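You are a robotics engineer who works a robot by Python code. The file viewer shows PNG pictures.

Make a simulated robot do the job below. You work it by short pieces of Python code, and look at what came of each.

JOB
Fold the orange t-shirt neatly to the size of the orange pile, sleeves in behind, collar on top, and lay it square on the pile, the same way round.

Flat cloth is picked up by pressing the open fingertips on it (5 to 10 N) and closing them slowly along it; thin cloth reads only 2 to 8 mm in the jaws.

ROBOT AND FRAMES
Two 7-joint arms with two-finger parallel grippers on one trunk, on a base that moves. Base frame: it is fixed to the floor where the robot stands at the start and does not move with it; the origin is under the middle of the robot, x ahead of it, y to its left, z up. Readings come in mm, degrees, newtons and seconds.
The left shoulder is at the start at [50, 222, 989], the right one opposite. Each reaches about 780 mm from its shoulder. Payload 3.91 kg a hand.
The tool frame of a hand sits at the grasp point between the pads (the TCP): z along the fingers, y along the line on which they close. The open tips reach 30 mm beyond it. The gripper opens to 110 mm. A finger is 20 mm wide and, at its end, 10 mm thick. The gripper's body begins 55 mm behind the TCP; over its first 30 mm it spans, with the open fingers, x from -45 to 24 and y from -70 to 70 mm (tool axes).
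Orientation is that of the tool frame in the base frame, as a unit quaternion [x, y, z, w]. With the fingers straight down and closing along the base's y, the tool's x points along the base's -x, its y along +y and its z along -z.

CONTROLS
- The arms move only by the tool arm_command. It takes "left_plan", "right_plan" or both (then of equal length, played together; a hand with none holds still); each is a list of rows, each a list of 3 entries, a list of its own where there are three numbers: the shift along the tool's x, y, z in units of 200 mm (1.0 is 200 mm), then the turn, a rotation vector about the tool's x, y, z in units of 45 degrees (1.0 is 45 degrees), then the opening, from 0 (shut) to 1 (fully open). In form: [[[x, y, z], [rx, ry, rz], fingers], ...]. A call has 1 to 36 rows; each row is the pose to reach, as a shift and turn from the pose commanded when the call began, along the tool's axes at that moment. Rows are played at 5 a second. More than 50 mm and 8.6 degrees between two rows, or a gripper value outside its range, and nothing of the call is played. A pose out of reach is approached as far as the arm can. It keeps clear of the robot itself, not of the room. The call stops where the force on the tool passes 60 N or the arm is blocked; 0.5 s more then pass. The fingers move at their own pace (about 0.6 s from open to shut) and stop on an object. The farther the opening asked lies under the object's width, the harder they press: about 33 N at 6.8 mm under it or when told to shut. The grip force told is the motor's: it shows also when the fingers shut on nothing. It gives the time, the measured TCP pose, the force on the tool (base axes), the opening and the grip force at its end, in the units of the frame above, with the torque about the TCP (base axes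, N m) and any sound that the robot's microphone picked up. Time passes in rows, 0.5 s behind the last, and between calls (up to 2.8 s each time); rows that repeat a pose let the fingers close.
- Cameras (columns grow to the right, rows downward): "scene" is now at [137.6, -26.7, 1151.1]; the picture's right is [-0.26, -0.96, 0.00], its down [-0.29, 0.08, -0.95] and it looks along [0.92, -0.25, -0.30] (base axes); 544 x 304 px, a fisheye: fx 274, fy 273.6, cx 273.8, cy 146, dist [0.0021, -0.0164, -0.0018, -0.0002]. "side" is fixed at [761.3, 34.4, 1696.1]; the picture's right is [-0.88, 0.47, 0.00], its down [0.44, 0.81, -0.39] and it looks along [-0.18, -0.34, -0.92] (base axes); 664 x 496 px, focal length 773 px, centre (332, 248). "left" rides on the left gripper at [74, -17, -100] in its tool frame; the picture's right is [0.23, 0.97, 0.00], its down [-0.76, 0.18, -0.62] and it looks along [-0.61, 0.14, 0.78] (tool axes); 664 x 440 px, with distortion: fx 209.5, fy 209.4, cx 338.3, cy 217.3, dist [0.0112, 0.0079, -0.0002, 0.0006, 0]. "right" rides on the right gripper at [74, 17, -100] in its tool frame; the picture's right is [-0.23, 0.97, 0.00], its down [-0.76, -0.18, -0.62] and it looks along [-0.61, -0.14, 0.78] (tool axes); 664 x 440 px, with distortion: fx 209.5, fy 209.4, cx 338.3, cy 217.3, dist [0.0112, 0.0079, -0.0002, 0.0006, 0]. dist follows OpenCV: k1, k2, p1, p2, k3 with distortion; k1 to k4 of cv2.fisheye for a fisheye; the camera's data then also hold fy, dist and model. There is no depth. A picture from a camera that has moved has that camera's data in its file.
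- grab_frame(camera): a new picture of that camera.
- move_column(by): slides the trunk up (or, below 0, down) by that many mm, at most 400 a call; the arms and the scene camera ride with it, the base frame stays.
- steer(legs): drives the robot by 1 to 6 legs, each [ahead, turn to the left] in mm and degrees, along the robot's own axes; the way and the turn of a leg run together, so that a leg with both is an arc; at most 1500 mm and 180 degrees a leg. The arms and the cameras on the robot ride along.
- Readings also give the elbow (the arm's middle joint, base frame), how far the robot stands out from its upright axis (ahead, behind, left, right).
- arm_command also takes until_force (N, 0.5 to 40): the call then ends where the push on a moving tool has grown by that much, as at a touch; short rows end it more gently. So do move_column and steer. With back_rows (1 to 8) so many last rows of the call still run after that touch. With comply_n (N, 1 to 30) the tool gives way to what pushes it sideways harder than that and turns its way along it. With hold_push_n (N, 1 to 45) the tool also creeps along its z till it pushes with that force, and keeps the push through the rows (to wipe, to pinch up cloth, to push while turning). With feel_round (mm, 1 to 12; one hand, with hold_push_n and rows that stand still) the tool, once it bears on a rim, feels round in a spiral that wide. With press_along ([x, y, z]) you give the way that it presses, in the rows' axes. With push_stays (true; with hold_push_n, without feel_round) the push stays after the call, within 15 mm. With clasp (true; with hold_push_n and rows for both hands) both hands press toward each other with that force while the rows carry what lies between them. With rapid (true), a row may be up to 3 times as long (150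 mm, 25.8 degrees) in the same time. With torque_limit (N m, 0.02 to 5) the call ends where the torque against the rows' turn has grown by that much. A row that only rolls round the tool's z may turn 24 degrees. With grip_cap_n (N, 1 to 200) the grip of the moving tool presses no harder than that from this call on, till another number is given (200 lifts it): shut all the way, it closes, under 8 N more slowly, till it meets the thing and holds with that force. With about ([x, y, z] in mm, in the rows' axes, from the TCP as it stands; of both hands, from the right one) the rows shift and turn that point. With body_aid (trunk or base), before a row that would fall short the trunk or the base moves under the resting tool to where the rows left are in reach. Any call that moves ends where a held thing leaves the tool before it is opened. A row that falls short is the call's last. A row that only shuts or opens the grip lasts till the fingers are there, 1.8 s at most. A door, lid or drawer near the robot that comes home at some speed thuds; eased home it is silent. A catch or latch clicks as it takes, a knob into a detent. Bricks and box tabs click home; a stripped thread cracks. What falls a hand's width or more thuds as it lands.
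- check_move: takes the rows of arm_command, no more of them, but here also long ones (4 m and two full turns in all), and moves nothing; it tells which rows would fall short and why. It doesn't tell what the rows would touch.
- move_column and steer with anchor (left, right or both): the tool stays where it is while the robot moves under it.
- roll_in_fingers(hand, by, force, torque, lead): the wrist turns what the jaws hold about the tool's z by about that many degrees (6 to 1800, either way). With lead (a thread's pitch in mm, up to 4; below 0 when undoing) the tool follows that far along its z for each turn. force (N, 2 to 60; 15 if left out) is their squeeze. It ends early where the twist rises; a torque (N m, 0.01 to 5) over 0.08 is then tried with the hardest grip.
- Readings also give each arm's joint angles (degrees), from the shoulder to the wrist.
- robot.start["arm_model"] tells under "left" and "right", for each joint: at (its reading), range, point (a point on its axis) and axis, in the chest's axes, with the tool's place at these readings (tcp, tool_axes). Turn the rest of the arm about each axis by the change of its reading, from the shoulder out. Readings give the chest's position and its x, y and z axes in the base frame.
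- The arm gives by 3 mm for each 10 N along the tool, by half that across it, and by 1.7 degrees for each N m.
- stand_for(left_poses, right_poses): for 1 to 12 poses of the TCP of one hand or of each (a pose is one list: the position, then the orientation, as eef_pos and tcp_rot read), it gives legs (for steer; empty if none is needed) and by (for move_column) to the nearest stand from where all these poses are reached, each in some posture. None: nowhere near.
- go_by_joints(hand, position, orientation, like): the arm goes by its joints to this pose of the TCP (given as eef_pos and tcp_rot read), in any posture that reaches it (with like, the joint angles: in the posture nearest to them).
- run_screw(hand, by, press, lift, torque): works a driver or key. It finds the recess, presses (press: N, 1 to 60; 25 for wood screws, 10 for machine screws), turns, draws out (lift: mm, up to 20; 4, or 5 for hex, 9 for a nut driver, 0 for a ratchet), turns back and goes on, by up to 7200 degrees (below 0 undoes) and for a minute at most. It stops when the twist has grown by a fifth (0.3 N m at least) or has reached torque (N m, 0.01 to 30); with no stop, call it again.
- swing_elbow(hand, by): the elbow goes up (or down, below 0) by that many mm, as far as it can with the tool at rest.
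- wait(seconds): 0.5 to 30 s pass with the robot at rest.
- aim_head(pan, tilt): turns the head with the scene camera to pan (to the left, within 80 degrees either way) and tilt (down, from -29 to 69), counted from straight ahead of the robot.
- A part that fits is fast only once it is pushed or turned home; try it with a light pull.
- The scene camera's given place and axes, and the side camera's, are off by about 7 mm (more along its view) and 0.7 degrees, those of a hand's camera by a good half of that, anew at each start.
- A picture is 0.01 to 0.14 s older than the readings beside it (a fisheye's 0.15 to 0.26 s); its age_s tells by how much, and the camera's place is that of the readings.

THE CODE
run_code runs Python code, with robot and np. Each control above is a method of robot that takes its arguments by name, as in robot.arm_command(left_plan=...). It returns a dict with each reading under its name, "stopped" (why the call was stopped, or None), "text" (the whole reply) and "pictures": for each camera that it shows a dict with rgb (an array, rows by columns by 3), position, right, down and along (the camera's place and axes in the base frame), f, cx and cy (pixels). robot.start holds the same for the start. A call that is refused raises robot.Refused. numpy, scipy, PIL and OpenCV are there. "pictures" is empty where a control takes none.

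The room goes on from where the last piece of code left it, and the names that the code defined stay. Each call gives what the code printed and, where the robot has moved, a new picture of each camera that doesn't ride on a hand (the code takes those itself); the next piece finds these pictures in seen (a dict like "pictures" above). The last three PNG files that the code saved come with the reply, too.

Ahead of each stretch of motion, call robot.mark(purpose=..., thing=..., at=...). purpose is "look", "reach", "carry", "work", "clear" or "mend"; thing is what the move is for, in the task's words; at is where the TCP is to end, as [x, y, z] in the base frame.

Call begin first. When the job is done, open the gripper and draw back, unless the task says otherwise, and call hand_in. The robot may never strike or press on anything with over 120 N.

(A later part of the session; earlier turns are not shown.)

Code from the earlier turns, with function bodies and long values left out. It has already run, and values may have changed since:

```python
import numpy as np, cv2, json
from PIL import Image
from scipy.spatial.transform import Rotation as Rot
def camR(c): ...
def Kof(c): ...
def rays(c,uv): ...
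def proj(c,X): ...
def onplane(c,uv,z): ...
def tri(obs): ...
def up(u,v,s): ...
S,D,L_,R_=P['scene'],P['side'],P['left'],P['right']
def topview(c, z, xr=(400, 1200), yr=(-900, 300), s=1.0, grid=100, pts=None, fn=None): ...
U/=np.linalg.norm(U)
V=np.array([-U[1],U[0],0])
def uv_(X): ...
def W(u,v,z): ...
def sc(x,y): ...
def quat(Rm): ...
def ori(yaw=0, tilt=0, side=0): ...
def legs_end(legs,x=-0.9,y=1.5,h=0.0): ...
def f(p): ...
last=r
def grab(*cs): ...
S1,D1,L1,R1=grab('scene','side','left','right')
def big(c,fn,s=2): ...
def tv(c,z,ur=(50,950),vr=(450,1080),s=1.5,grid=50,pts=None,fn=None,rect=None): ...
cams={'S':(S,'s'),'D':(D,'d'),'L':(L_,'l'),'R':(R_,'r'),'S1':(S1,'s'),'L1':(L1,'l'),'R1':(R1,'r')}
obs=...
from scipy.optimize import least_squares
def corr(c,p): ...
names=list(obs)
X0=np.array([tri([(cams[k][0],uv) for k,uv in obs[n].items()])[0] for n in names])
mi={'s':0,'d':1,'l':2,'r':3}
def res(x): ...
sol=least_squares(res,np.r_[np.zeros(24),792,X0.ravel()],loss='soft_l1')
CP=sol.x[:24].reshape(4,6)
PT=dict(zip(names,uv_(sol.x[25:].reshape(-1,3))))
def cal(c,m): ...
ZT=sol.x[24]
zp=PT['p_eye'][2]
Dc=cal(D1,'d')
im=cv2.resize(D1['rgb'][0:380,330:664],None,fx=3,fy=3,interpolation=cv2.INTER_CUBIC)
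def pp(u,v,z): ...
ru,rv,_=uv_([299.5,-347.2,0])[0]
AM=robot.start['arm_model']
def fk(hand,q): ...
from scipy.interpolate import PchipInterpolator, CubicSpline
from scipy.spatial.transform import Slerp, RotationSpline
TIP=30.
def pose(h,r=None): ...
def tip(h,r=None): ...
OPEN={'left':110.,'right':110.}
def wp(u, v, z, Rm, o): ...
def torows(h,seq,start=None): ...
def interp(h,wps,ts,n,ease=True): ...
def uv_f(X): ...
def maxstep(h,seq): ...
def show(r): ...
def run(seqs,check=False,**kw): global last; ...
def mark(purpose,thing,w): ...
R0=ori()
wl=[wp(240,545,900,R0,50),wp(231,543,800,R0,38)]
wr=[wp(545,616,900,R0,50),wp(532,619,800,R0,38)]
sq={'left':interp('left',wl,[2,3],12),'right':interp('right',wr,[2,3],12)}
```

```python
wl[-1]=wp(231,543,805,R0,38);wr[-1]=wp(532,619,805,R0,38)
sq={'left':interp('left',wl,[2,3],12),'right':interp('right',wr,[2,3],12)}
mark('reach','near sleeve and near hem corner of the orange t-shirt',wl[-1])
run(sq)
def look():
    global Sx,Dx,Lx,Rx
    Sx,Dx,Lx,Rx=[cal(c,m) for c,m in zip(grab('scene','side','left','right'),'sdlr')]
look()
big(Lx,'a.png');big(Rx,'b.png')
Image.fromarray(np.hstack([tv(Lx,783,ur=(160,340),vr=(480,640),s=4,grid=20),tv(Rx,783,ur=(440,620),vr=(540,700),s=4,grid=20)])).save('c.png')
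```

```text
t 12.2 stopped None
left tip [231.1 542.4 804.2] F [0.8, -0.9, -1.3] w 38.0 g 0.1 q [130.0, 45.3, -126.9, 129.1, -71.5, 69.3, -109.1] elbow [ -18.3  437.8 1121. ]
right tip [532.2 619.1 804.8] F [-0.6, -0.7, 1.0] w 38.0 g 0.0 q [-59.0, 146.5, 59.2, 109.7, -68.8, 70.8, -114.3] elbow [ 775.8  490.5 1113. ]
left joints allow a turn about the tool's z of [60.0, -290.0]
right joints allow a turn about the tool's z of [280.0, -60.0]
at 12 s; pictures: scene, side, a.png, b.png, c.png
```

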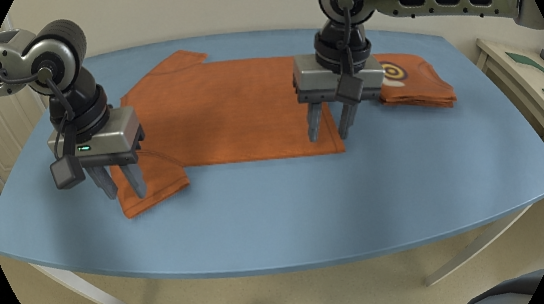

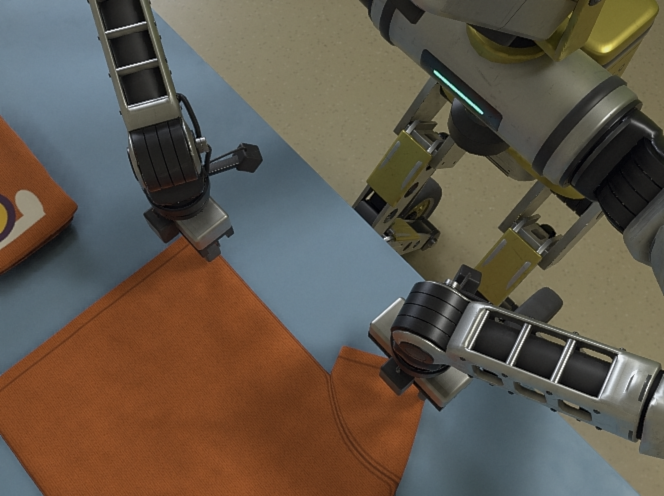

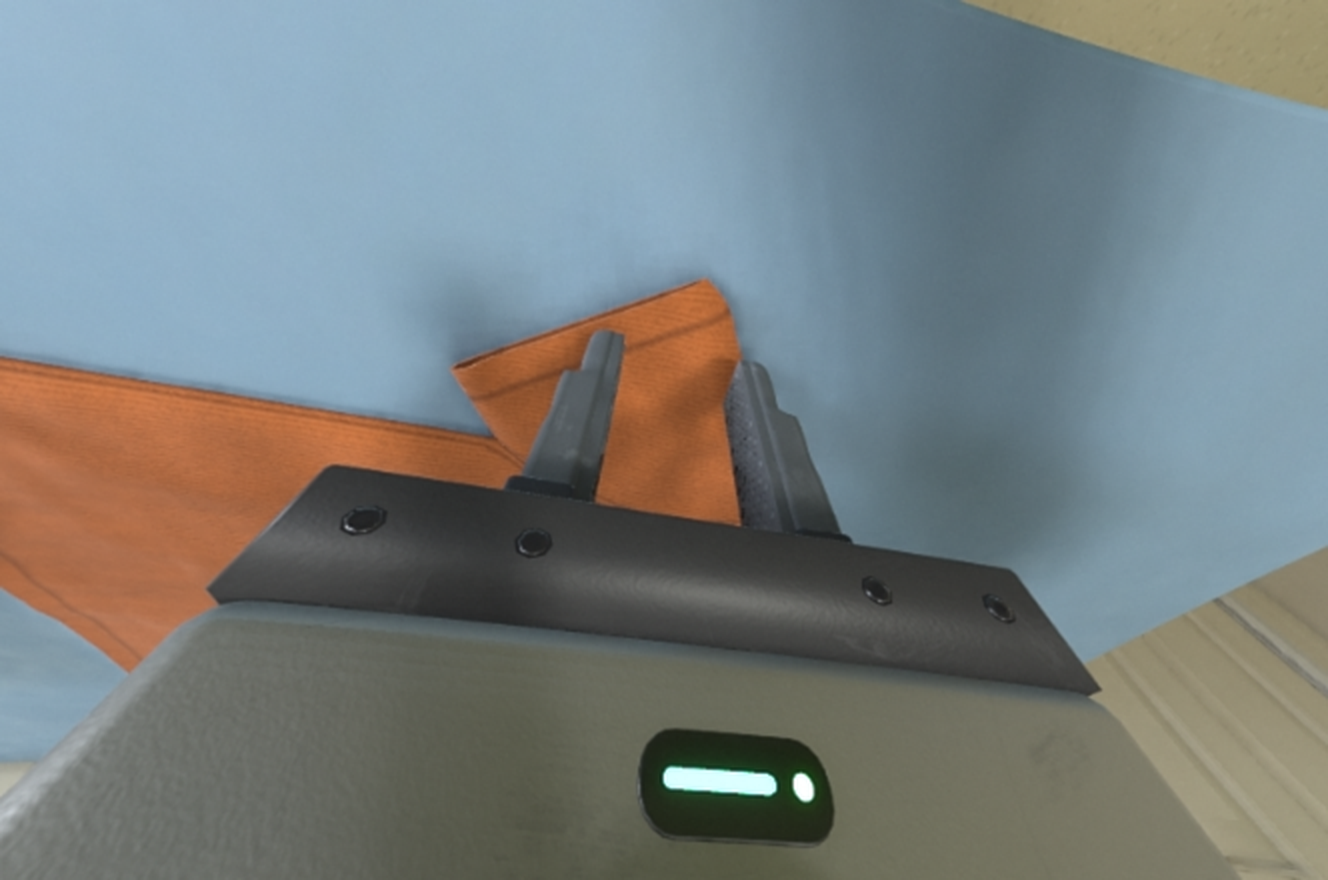

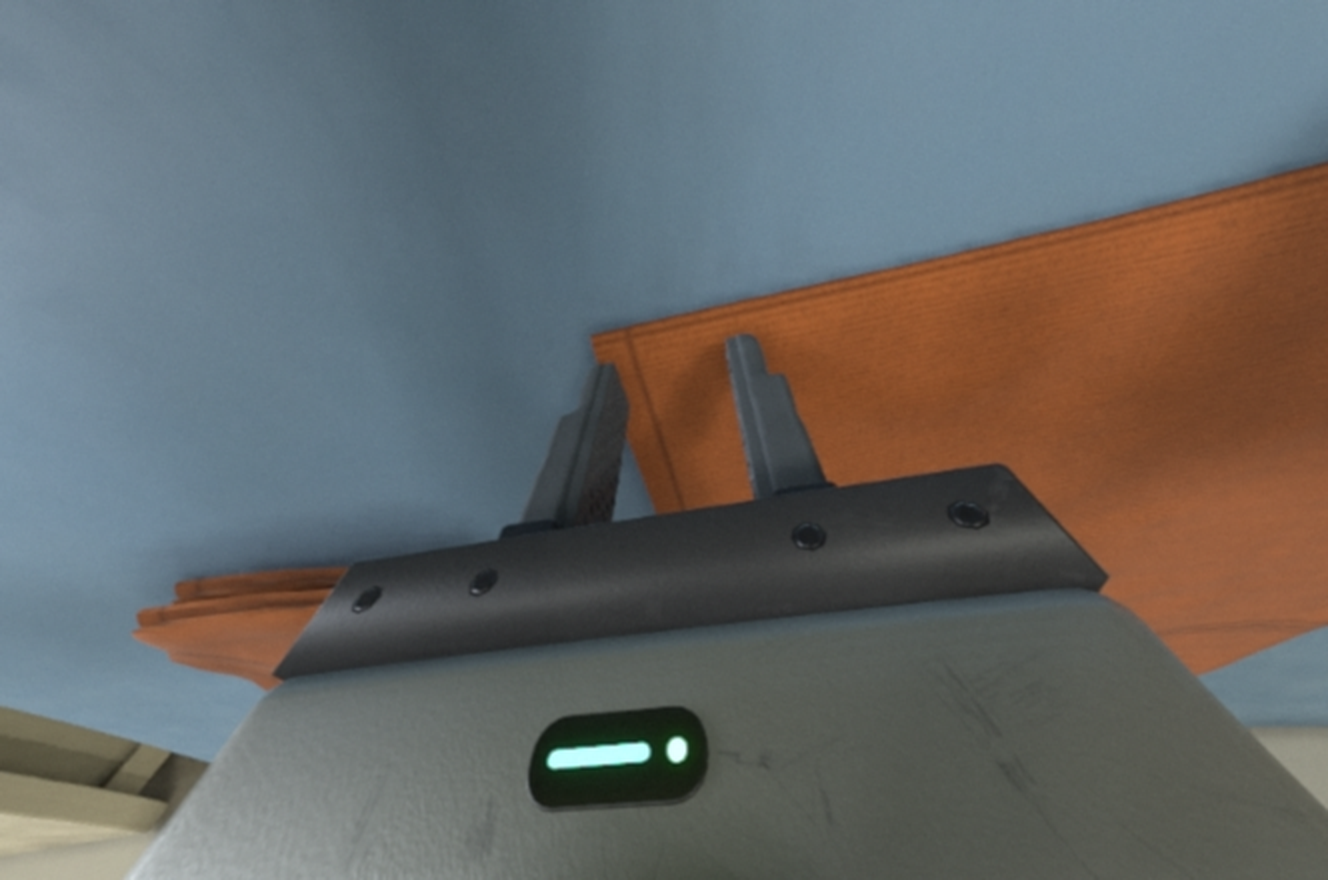

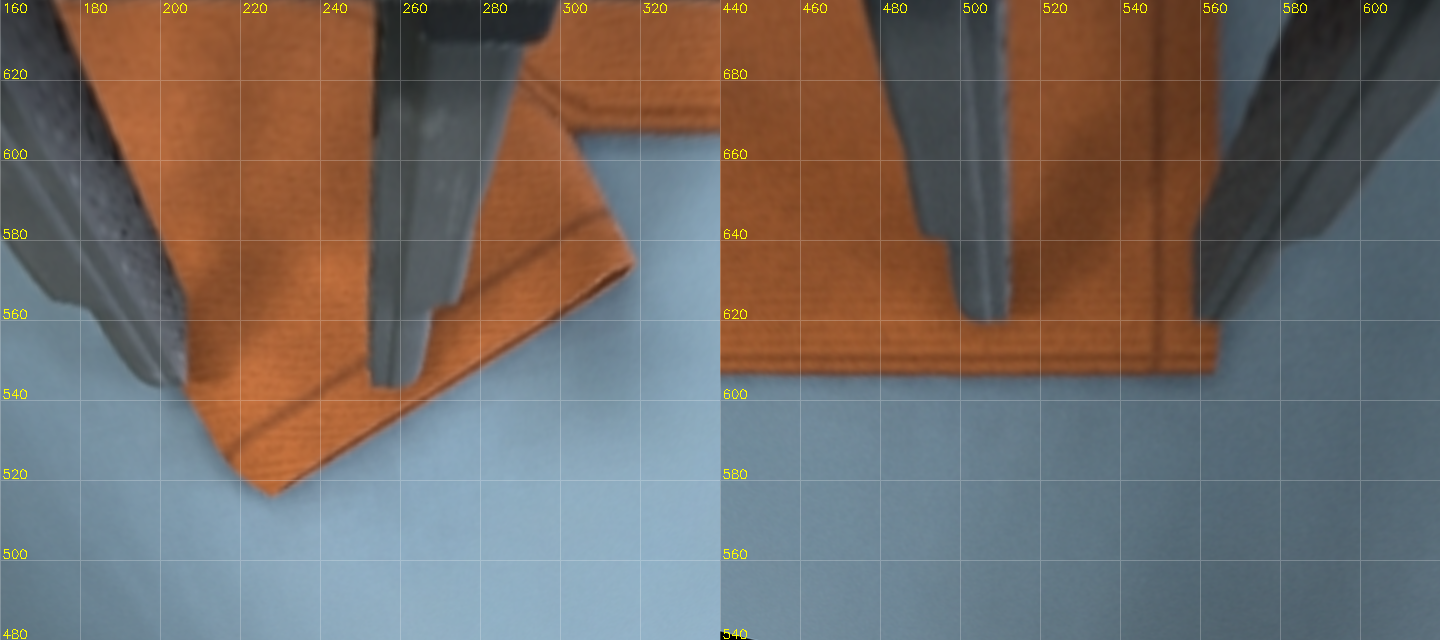

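```python
def hold(seq,n): return seq+[seq[-1]]*n
wl=wp(233,545,791,R0,38);wr=wp(532,618,791,R0,38)
sq={'left':hold(interp('left',[wl],[1],3),4),'right':hold(interp('right',[wr],[1],3),4)}
mark('reach','near sleeve and near hem corner of the orange t-shirt',wp(233,545,782,R0,38))
r=run(sq,hold_push_n=7);print(r['text'])
look()
def crop(c,box,s): 
    return cv2.resize(c['rgb'][box[1]:box[3],box[0]:box[2]],None,fx=s,fy=s,interpolation=cv2.INTER_CUBIC)
def hands(fn='a.png',box=(200,90,480,290),s=3): Image.fromarray(np.hstack([crop(Lx,box,s)[::-1,::-1],crop(Rx,box,s)[::-1,::-1]])).save(fn)
hands()
```

```text
t 13.8 stopped None
left tip [233.4 545.3 782.6] F [-0.3, 1.3, 5.6] w 37.8 g 0.0 q [126.8, 44.4, -128.2, 129.2, -75.9, 66.3, -107.2] elbow [ -16.   447.5 1113. ]
right tip [532.1 617.6 788.3] F [-0.4, 0.1, 1.5] w 38.0 g 0.0 q [-60.1, 147.2, 57.5, 110.7, -71.1, 68.4, -112.2] elbow [ 772.6  494.3 1109. ]
left_mean force [-0.5, 0.89, 5.93]
right_mean force [-0.58, 0.28, 1.16]
left joints allow a turn about the tool's z of [60.0, -280.0]
right joints allow a turn about the tool's z of [280.0, -60.0]
time: 13.8
left_eef_pos: [584.1, -102.4, 812.6]
left_tcp_rot: [-0.114, 0.993, -0.001, 0.003]
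left_wrist_force: [-0.3, 1.3, 5.6]
left_mean force: [-0.5, 0.89, 5.93]
left_torque: [-0.16, -0.01, 0.13]
left_width: 37.8
left_gripper_force: 0.0
left_joint angles: [126.8, 44.4, -128.2, 129.2, -75.9, 66.3, -107.2]
left_elbow: [432.0, 118.0, 1113.0]
right_eef_pos: [722.8, -376.6, 818.3]
right_tcp_rot: [-0.112, 0.994, -0.002, 0.003]
right_wrist_force: [-0.4, 0.1, 1.5]
right_mean force: [-0.58, 0.28, 1.16]
right_torque: [-0.04, -0.04, 0.17]
right_width: 38.0
right_gripper_force: 0.0
right_joint angles: [-60.1, 147.2, 57.5, 110.7, -71.1, 68.4, -112.2]
right_elbow: [658.0, -639.0, 1109.0]
left joints allow a turn about the tool's z of: [60.0, -280.0]
right joints allow a turn about the tool's z of: [280.0, -60.0]
trunk travel left (down, up): [-231.0, 252.0]
robot x, y, heading: [299.5, -347.2, 13.3]
stands out: [450.0, 290.0, 490.0, 440.0]
chest position: [299.7, -345.5, 988.7]
chest axes: [[0.9725, 0.2331, 0.0004], [-0.2331, 0.9725, 0.0001], [-0.0003, -0.0001, 1.0]]
head pan, tilt: [-6.0, 46.0]
at 14 s; pictures: scene, side, a.png
```

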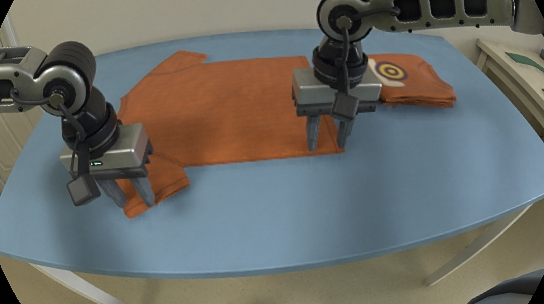

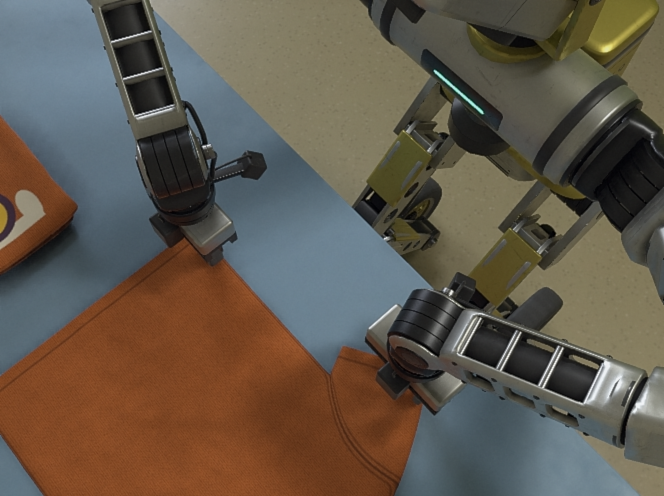

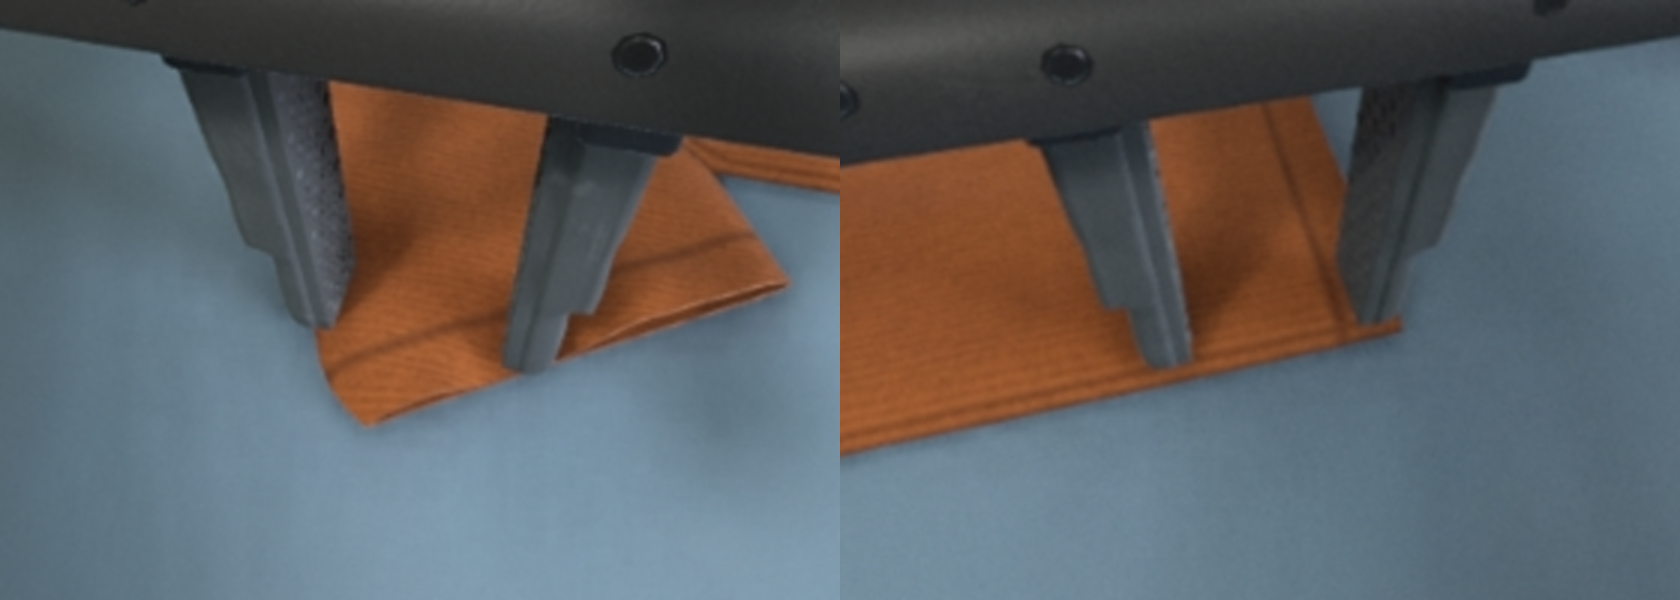

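```python
def still(h,n,o=None):
    p,Rm=pose(h);return [(p,Rm,OPEN[h] if o is None else o)]*n
p,Rm=pose('right')
r=run({'right':hold([(p+np.array([0,0,-2.5]),Rm,38),(p+np.array([0,0,-5]),Rm,38)],3)},hold_push_n=7)
def pinch(h,shift,o0=None,step=4.2):
    p,Rm=pose(h);o0=o0 or OPEN[h]
    n=int(round(o0/step));os_=np.linspace(o0,0,n+1)[1:]
    return [(p+np.array(shift)*min(1,(o0-o)/(o0-4)),Rm,o) for o in os_]
if r['right_wrist_force'][2]>5:
    sq={'left':hold(pinch('left',U*6),2),'right':hold(pinch('right',-U*14),2)}
    mark('work','pinch near sleeve and near hem corner of the orange t-shirt',sq['left'][-1])
    run(sq,hold_push_n=7)
look();hands()
```

```text
t 15.0 stopped None
left tip [233.5 545.3 782.6] F [-0.5, 1.5, 6.2] w 37.8 g 0.1 q [126.8, 44.3, -128.2, 129.2, -75.9, 66.3, -107.2] elbow [ -15.   447.3 1113. ]
right tip [532.2 617.9 781.9] F [0.2, -0.6, 5.5] w 38.0 g 0.4 q [-60.7, 147.5, 57.0, 110.7, -71.9, 67.5, -111.8] elbow [ 771.1  496.7 1107. ]
left_mean force [-0.51, 1.29, 5.66]
right_mean force [0.39, -0.82, 3.58]
right joints allow a turn about the tool's z of [280.0, -60.0]
t 16.9 stopped None
left tip [238.9 545.9 782.6] F [0.6, 2.1, 5.6] w 7.9 g 0.7 q [126.4, 43.5, -127.6, 129.0, -76.0, 65.9, -106.0] elbow [ -12.2  450.7 1113. ]
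right tip [522.4 618.1 781.8] F [-1.0, -1.4, 5.9] w 7.9 g 2.1 q [-63.5, 147.9, 60.6, 110.2, -73.7, 69.7, -110.0] elbow [ 769.6  503.2 1096. ]
right hand out of reach, approached as far as the arm can row 7 (row 7: joint 1, 2 at its end (1 is at the shoulder); short by 1.0 mm and 0.0 degrees)
left joints allow a turn about the tool's z of [60.0, -280.0]
right joints allow a turn about the tool's z of [280.0, -60.0]
at 17 s; pictures: scene, side, a.png
```

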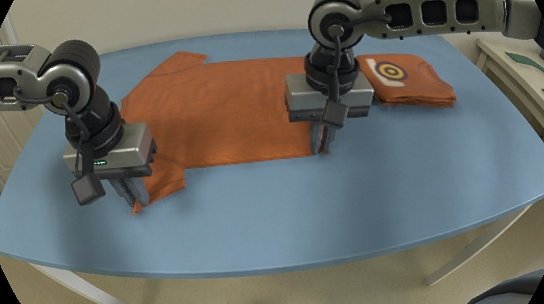

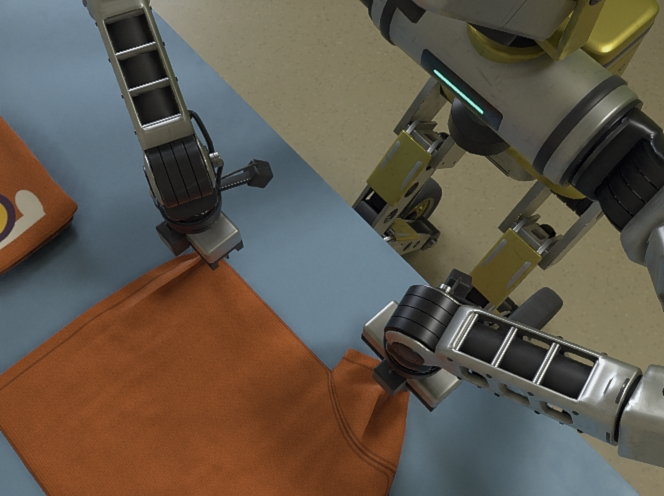

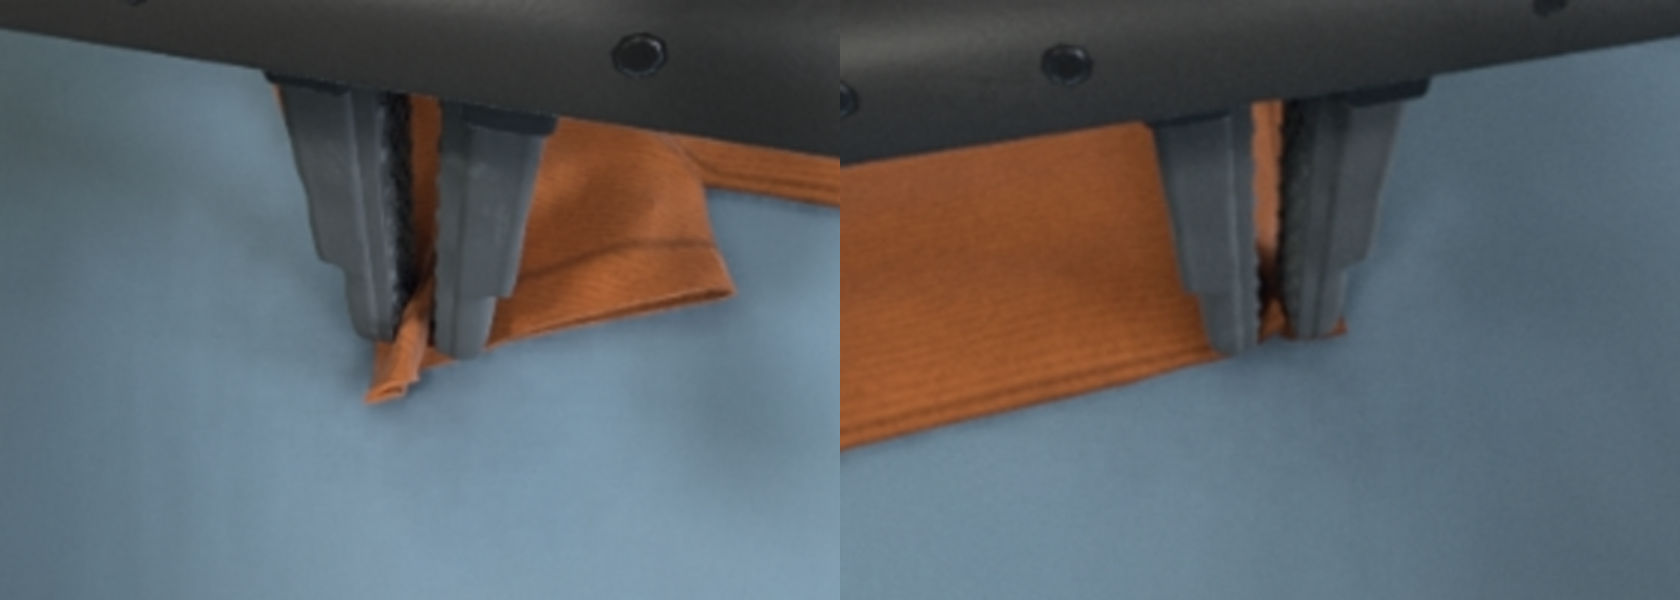

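```python
def arc(h,u0,v0,u1,v1,hmax,zend,n,t0=0,t1=0,z0=782.5,yaw=0):
    out=[]
    for i in range(1,n+1):
        s=i/n;s=.6*s+.4*(3*s*s-2*s**3);a=np.pi*s
        f=(1-np.cos(a))/2
        out.append(wp(u0+(u1-u0)*min(1,2*s),v0+(v1-v0)*f,z0+(zend-z0)*f+hmax*np.sin(a),ori(yaw,t0+(t1-t0)*s),0))
    return out
sq={'left':arc('left',239,546,236,805,95,800,16),'right':arc('right',522.4,618,524,730,38,797,16)}
run(sq,check=True)
def ik(hand,p,Rm,q0,base=None):
    base=base or (last['chest position'],last['chest axes'])
    C=np.array(base[1]).T;pc=C.T@(p-np.array(base[0]));Rc=C.T@Rm
    rg=np.array(AM[hand]['range'])
    def f(q):
        a,b,_=fk(hand,q);return np.r_[a-pc,Rot.from_matrix(Rc.T@b).as_rotvec()*200,(q-q0)*.003]
    q0=np.clip(np.array(q0,float),rg[:,0]+1,rg[:,1]-1)
    s=least_squares(f,q0,bounds=(rg[:,0]+.5,rg[:,1]-.5));return s.x,np.linalg.norm(s.fun[:6])
for dz in (0,-60,-100,-150):
    q=last['right_joint angles'];es=[]
    for p,Rm,o in sq['right'][::3]:
        q,e=ik('right',p,Rm,q,(np.array(last['chest position'])+[0,0,dz],last['chest axes']));es.append(round(e,1))
    print(dz,es,np.round(q))
```

```text
left 16 [30.5  0.7]
right 16 [13.3  0.8]
right hand would fall short: row 6, 7, 8, 9, 10, 11, 12, 13, 14, 15, 16 (row 6: joint 1, 2 at its end (1 is at the shoulder); short by 13.0 mm and 0.0 degrees; another posture of the arm reaches the last pose; with body_aid the robot looks for a place from which the rows are in reach)
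0 [np.float64(0.5), np.float64(0.1), np.float64(8.4), np.float64(24.0), np.float64(37.1), np.float64(42.5)] [ -65.  146.   61.   93.  -70.   68. -128.]
-60 [np.float64(0.0), np.float64(0.0), np.float64(6.0), np.float64(22.0), np.float64(33.3), np.float64(36.5)] [ -65.  146.   71.   89.  -70.   79. -129.]
-100 [np.float64(0.0), np.float64(0.0), np.float64(9.0), np.float64(25.1), np.float64(35.1), np.float64(36.9)] [ -65.  146.   78.   86.  -70.   86. -129.]
-150 [np.float64(0.0), np.float64(3.4), np.float64(17.7), np.float64(33.9), np.float64(42.2), np.float64(42.2)] [ -65.  146.   86.   83.  -71.   93. -129.]
at 17 s; pictures: scene, side
```

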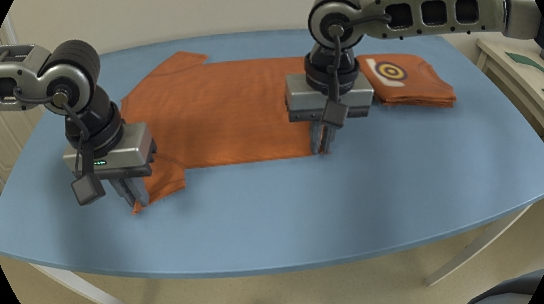

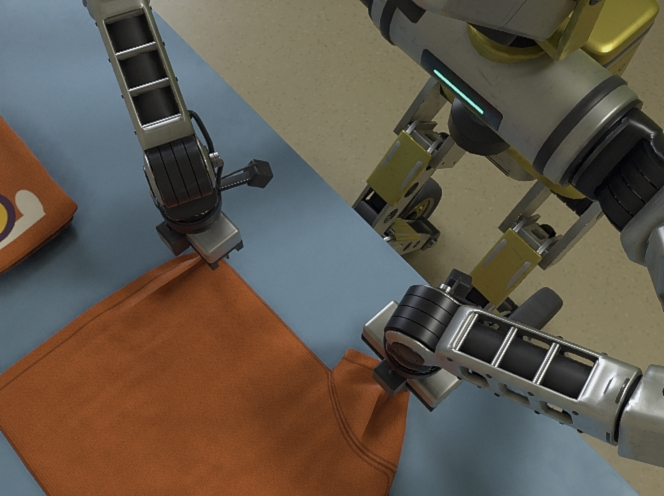

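```python
def symtri(pl,pr):
    def f(x): return np.r_[proj(Dx,W(ru-x[0],x[1],x[2]))[0]-pl,proj(Dx,W(ru+x[0],x[1],x[2]))[0]-pr]
    s=least_squares(f,[100,250,600]);return np.round([s.x[0],s.x[1]-rv,s.x[2]]),np.round(s.fun,1)
print('hip plate corner',symtri((544,268),(394,131)),'thigh top',symtri((541,257),(399,134)),'thigh low',symtri((496,305),(368,183)))
def up_rows(h,v1,z1,n,du=0):
    u0,v0,z0=tip(h);out=[]
    for i in range(1,n+1):
        s=i/n;s=.6*s+.4*(3*s*s-2*s**3);a=np.radians(75)*s
        out.append(wp(u0+du*s,v0+(v1-v0)*(1-np.cos(a))/(1-np.cos(np.radians(75))),z0+(z1-z0)*(.85*np.sin(a)/np.sin(np.radians(75))+.15*s),R0,0))
    return out
sq={'left':still('left',3,0)+up_rows('left',640,885,8,-3),'right':still('right',3,0)+up_rows('right',648,819,8,4)}
run(sq,check=True)
```

```text
hip plate corner (array([166.,  10., 585.]), array([-0.7,  0.7,  0.7, -0.8])) thigh top (array([152.,   9., 598.]), array([-2.2,  2.3,  2.3, -2.5])) thigh low (array([151.,  79., 509.]), array([-0.6,  0.7,  0.7, -0.7]))
left 11 [22.6  0.7]
right 11 [7.7 0.8]
right hand would fall short: row 11 (row 11: joint 1, 2 at its end (1 is at the shoulder); short by 5.0 mm and 0.0 degrees; another posture of the arm reaches the last pose; with body_aid the robot looks for a place from which the rows are in reach)
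at 17 s; pictures: scene, side
```

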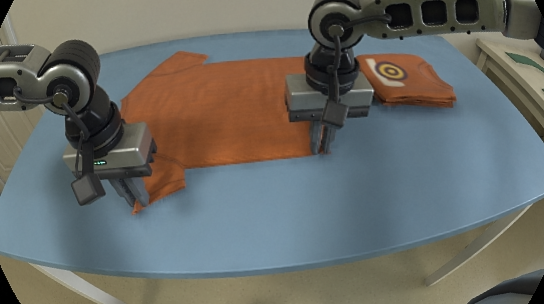

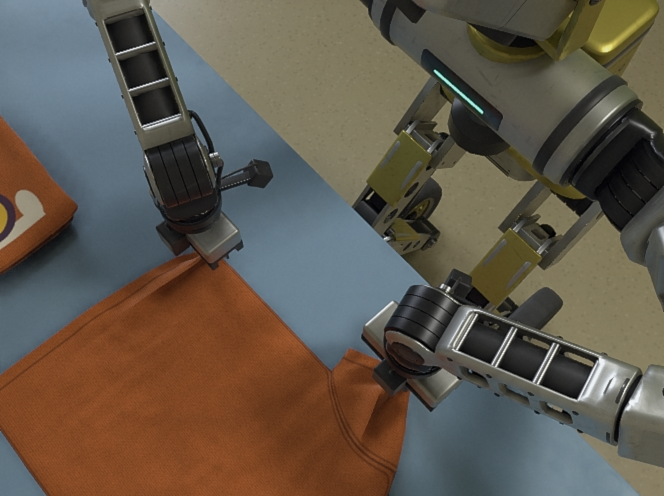

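```python
sq={'left':still('left',3,0)+up_rows('left',622,880,8,-3),'right':still('right',3,0)+up_rows('right',641,819,8,5)}
mark('work','fold the near side of the orange t-shirt in',sq['left'][-1])
run(sq)
look();hands();big(Sx,'b.png',3)
```

```text
t 19.9 stopped None
left tip [235.7 622.3 877.1] F [-0.3, -1.2, -0.8] w 3.5 g 25.1 q [130.0, 39.2, -119.6, 106.9, -61.4, 80.6, -123.4] elbow [   6.7  452.5 1136. ]
right tip [526.  641.6 816.5] F [-1.5, 1.1, 0.5] w 3.4 g 25.4 q [-65.8, 146.7, 68.5, 103.0, -71.3, 78.7, -115.8] elbow [ 773.7  503.3 1088. ]
left joints allow a turn about the tool's z of [50.0, -310.0]
right joints allow a turn about the tool's z of [280.0, -50.0]
at 20 s; pictures: scene, side, a.png, b.png
```

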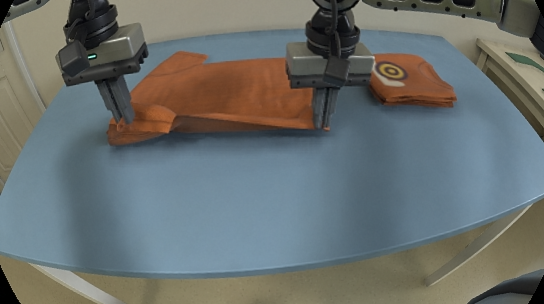

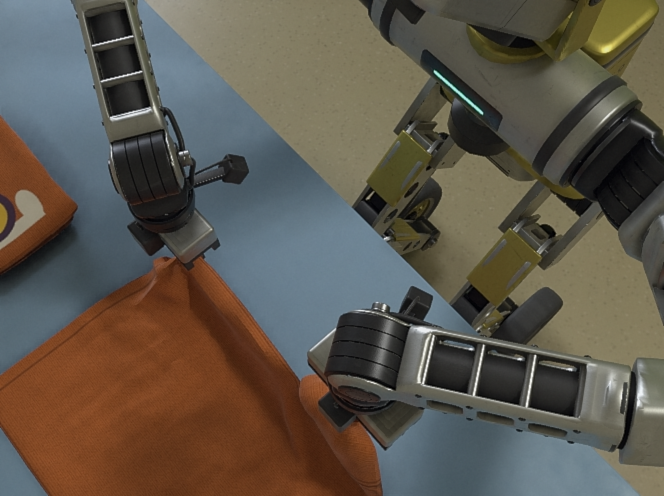

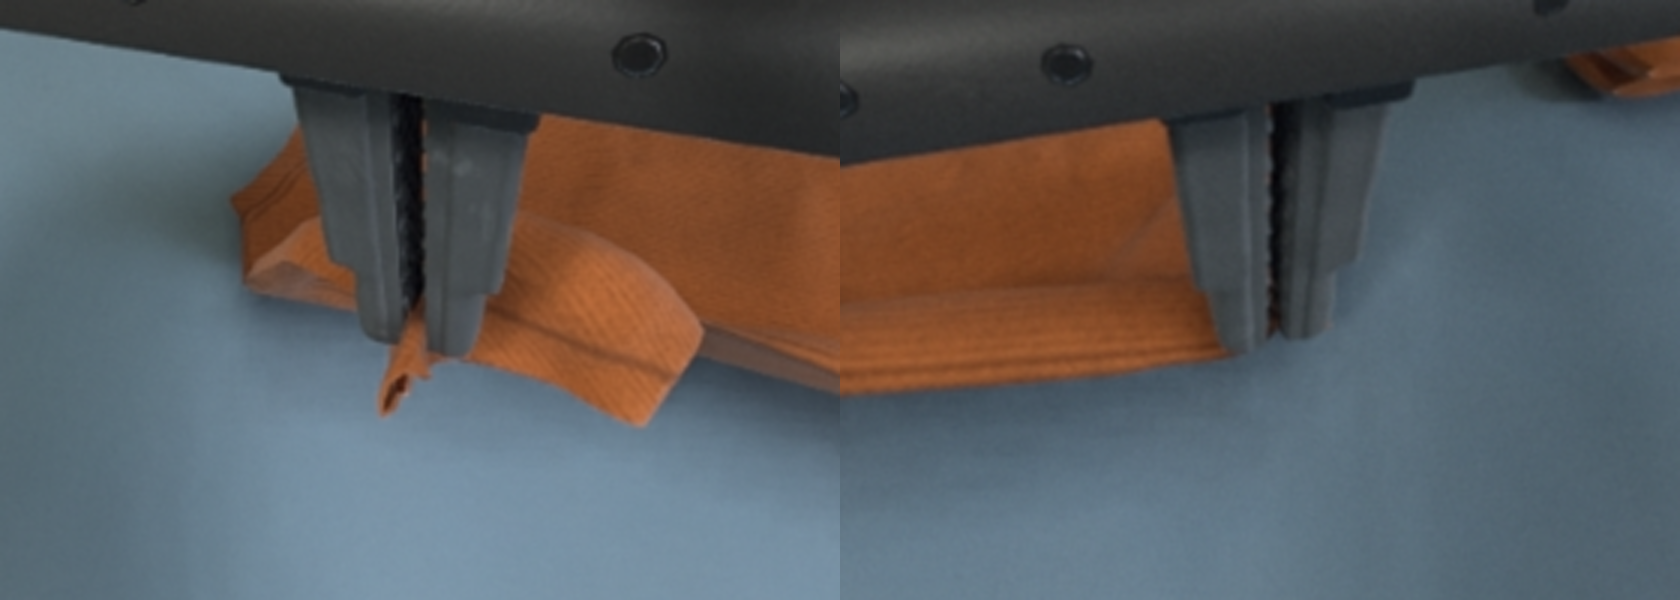

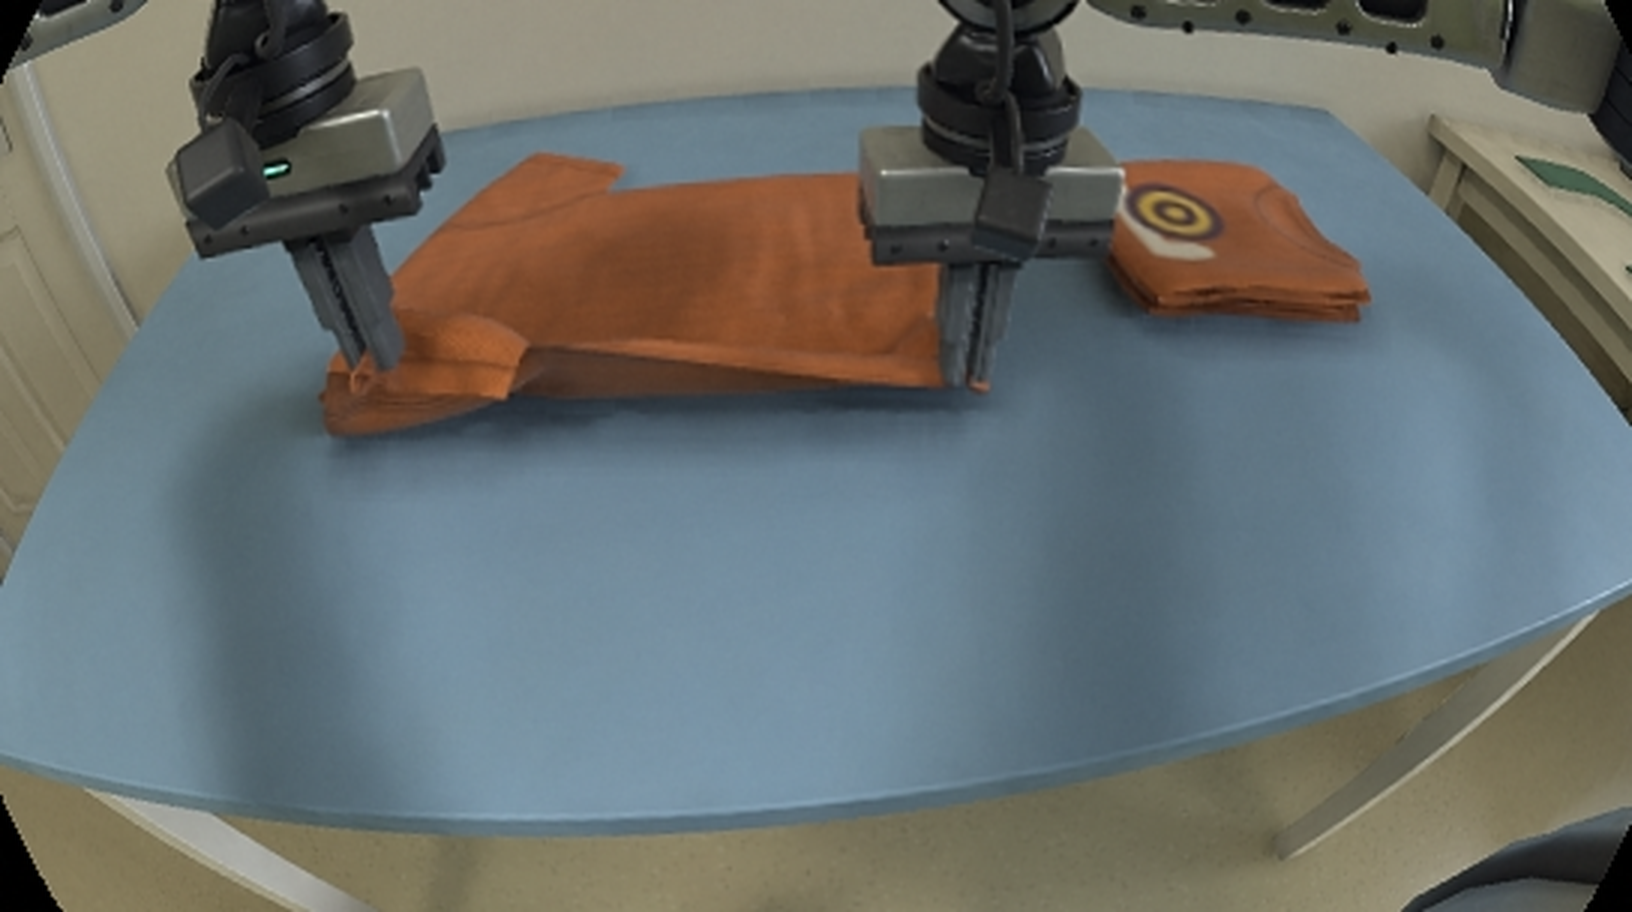

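```python
mark('work','fold the near side of the orange t-shirt in',(pose('left')[0],))
r=robot.steer(legs=[[110,0]],anchor='both');last=r;show(r);print(uv_([*r['robot x, y, heading'][:2],0]),r['robot x, y, heading'],r['chest position'])
look();hands();big(Sx,'b.png',3)
wl=[wp(236,690,897,ori(0,-14),0),wp(236,765,868,ori(0,-26),0),wp(236,806,815,ori(0,-32),0)]
wr=[wp(528,680,829,ori(0,-6),0),wp(529,712,822,ori(0,-11),0),wp(530,731,806,ori(0,-14),0)]
sq={'left':interp('left',wl,[1,2,3],12),'right':interp('right',wr,[1,2,3],12)}
run(sq,check=True)
```

```text
t 23.1 stopped None
left tip [234.9 622.2 876.8] F [-0.7, -0.2, -0.8] w 3.5 g 25.6 q [138.6, 48.3, -117.9, 131.3, -59.4, 79.3, -108.4] elbow [ -29.4  517.5 1141. ]
right tip [525.3 642.  816. ] F [-0.3, 0.9, 0.8] w 3.4 g 25.4 q [-60.2, 140.2, 68.7, 128.3, -72.0, 75.4, -97.8] elbow [ 800.9  588.3 1103. ]
[[405.1 321.6   0. ]] [405.8, -320.8, 13.4] [407.5, -319.5, 989.1]
left 12 [29.2  3.9]
right 12 [11.9  1.6]
right hand would fall short: row 10, 11, 12 (row 10: joint 1, 2 at its end (1 is at the shoulder); short by 8.0 mm and 1.0 degrees; another posture of the arm reaches the last pose; with body_aid the robot looks for a place from which the rows are in reach)
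at 23 s; pictures: scene, side, a.png, b.png
```

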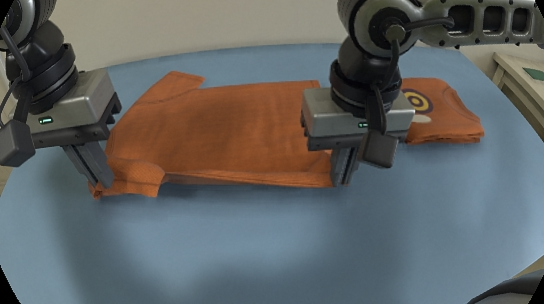

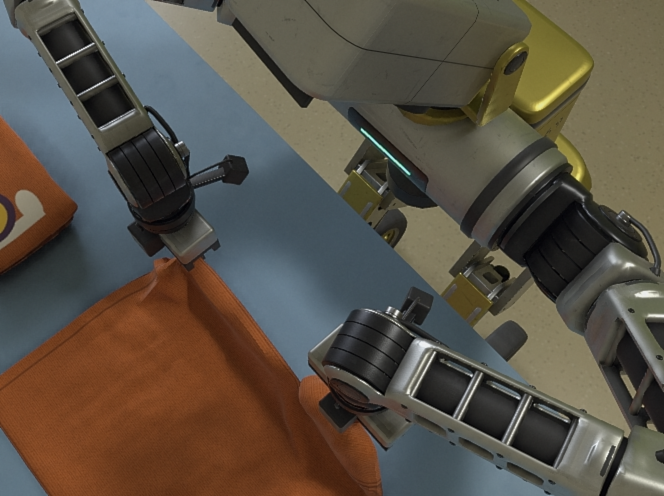

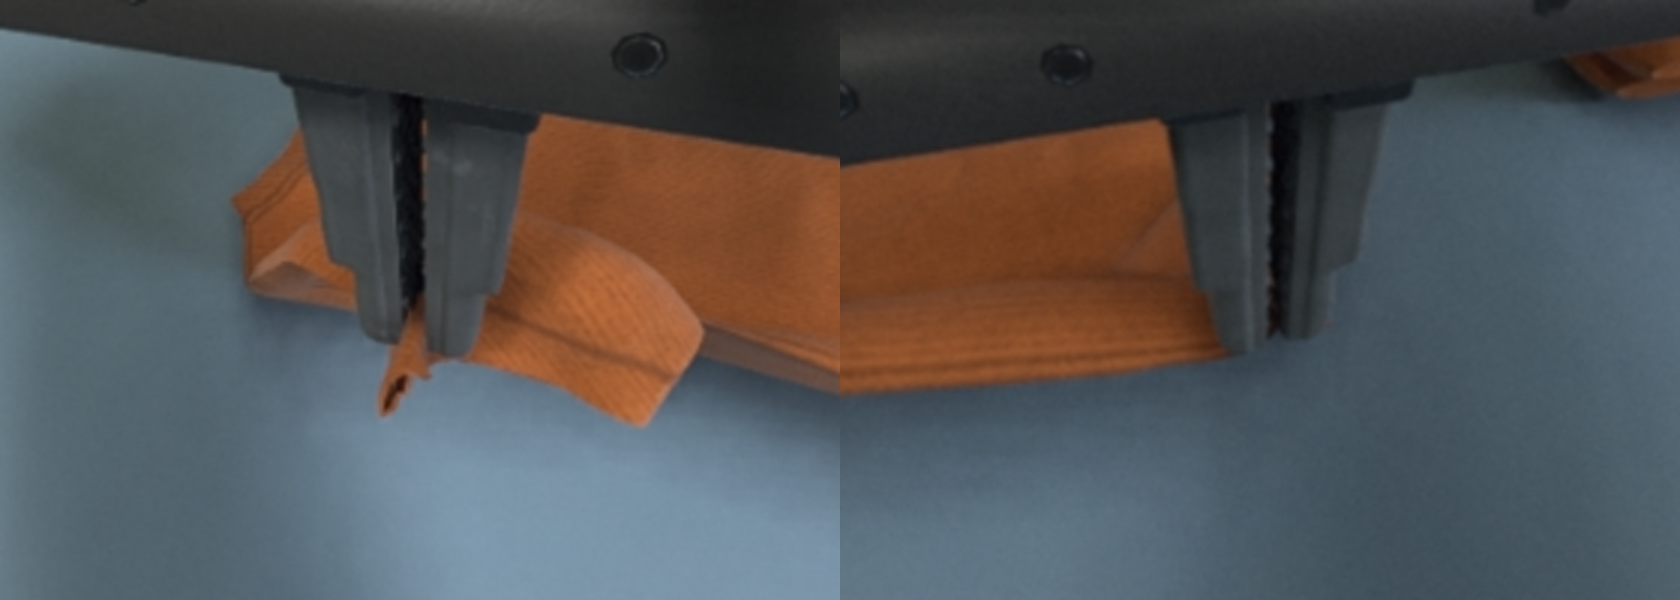

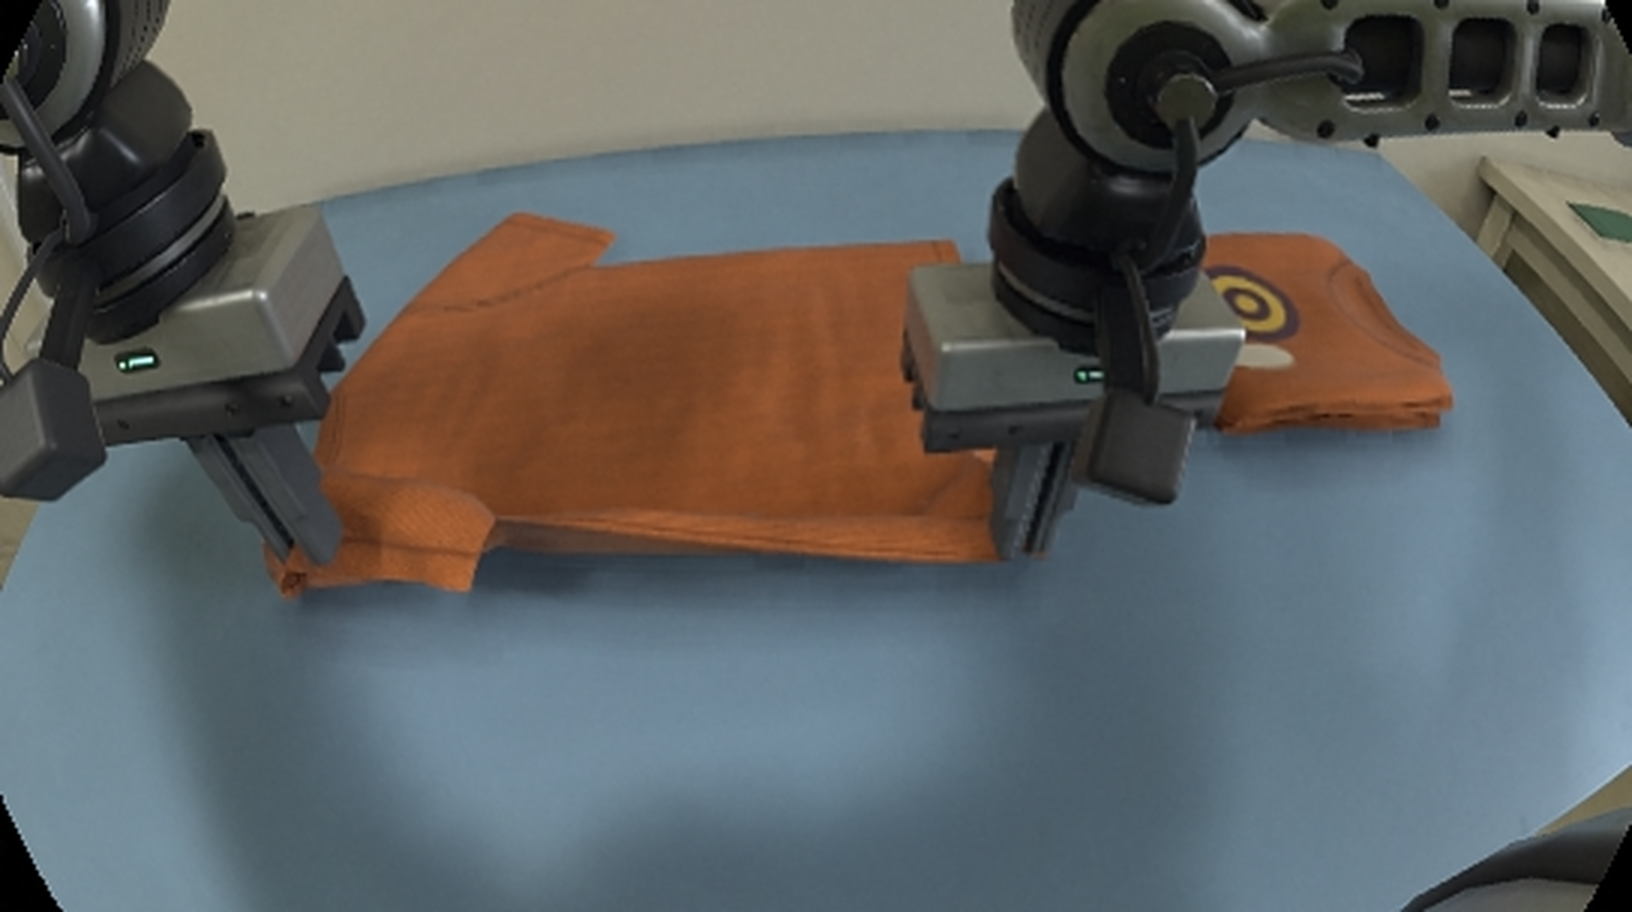

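```python
wl=[wp(236,680,892,ori(0,-14),0),wp(236,738,868,ori(0,-27),0),wp(236,774,826,ori(0,-36),0)]
wr=[wp(528,668,826,ori(0,-6),0),wp(529,691,822,ori(0,-12),0),wp(530,704,810,ori(0,-15),0)]
sq={'left':interp('left',wl,[1,2,3],11),'right':interp('right',wr,[1,2,3],11)}
mark('work','fold the near side of the orange t-shirt in',wl[-1])
run(sq)
look();hands(box=(150,40,530,300),s=2.4)
tv(Dx,786,ur=(80,620),vr=(600,1060),s=2,grid=20,fn='b.png');tv(Sx,786,ur=(80,620),vr=(600,1060),s=2,grid=20,fn='c.png')
```

```text
t 25.9 stopped None
left tip [236.2 773.3 825.8] F [-1.2, -1.3, -1.8] w 3.5 g 25.2 q [105.5, 18.2, -120.7, 57.2, -44.3, 108.4, -147.3] elbow [ 103.1  652.7 1057. ]
right tip [530.5 703.6 810.2] F [-1.0, 1.0, 0.8] w 3.4 g 25.7 q [-66.4, 146.6, 66.1, 102.5, -59.3, 83.1, -119.1] elbow [ 773.6  616.3 1085. ]
left joints allow a turn about the tool's z of [30.0, -330.0]
right joints allow a turn about the tool's z of [290.0, -50.0]
at 26 s; pictures: scene, side, a.png, b.png, c.png
```

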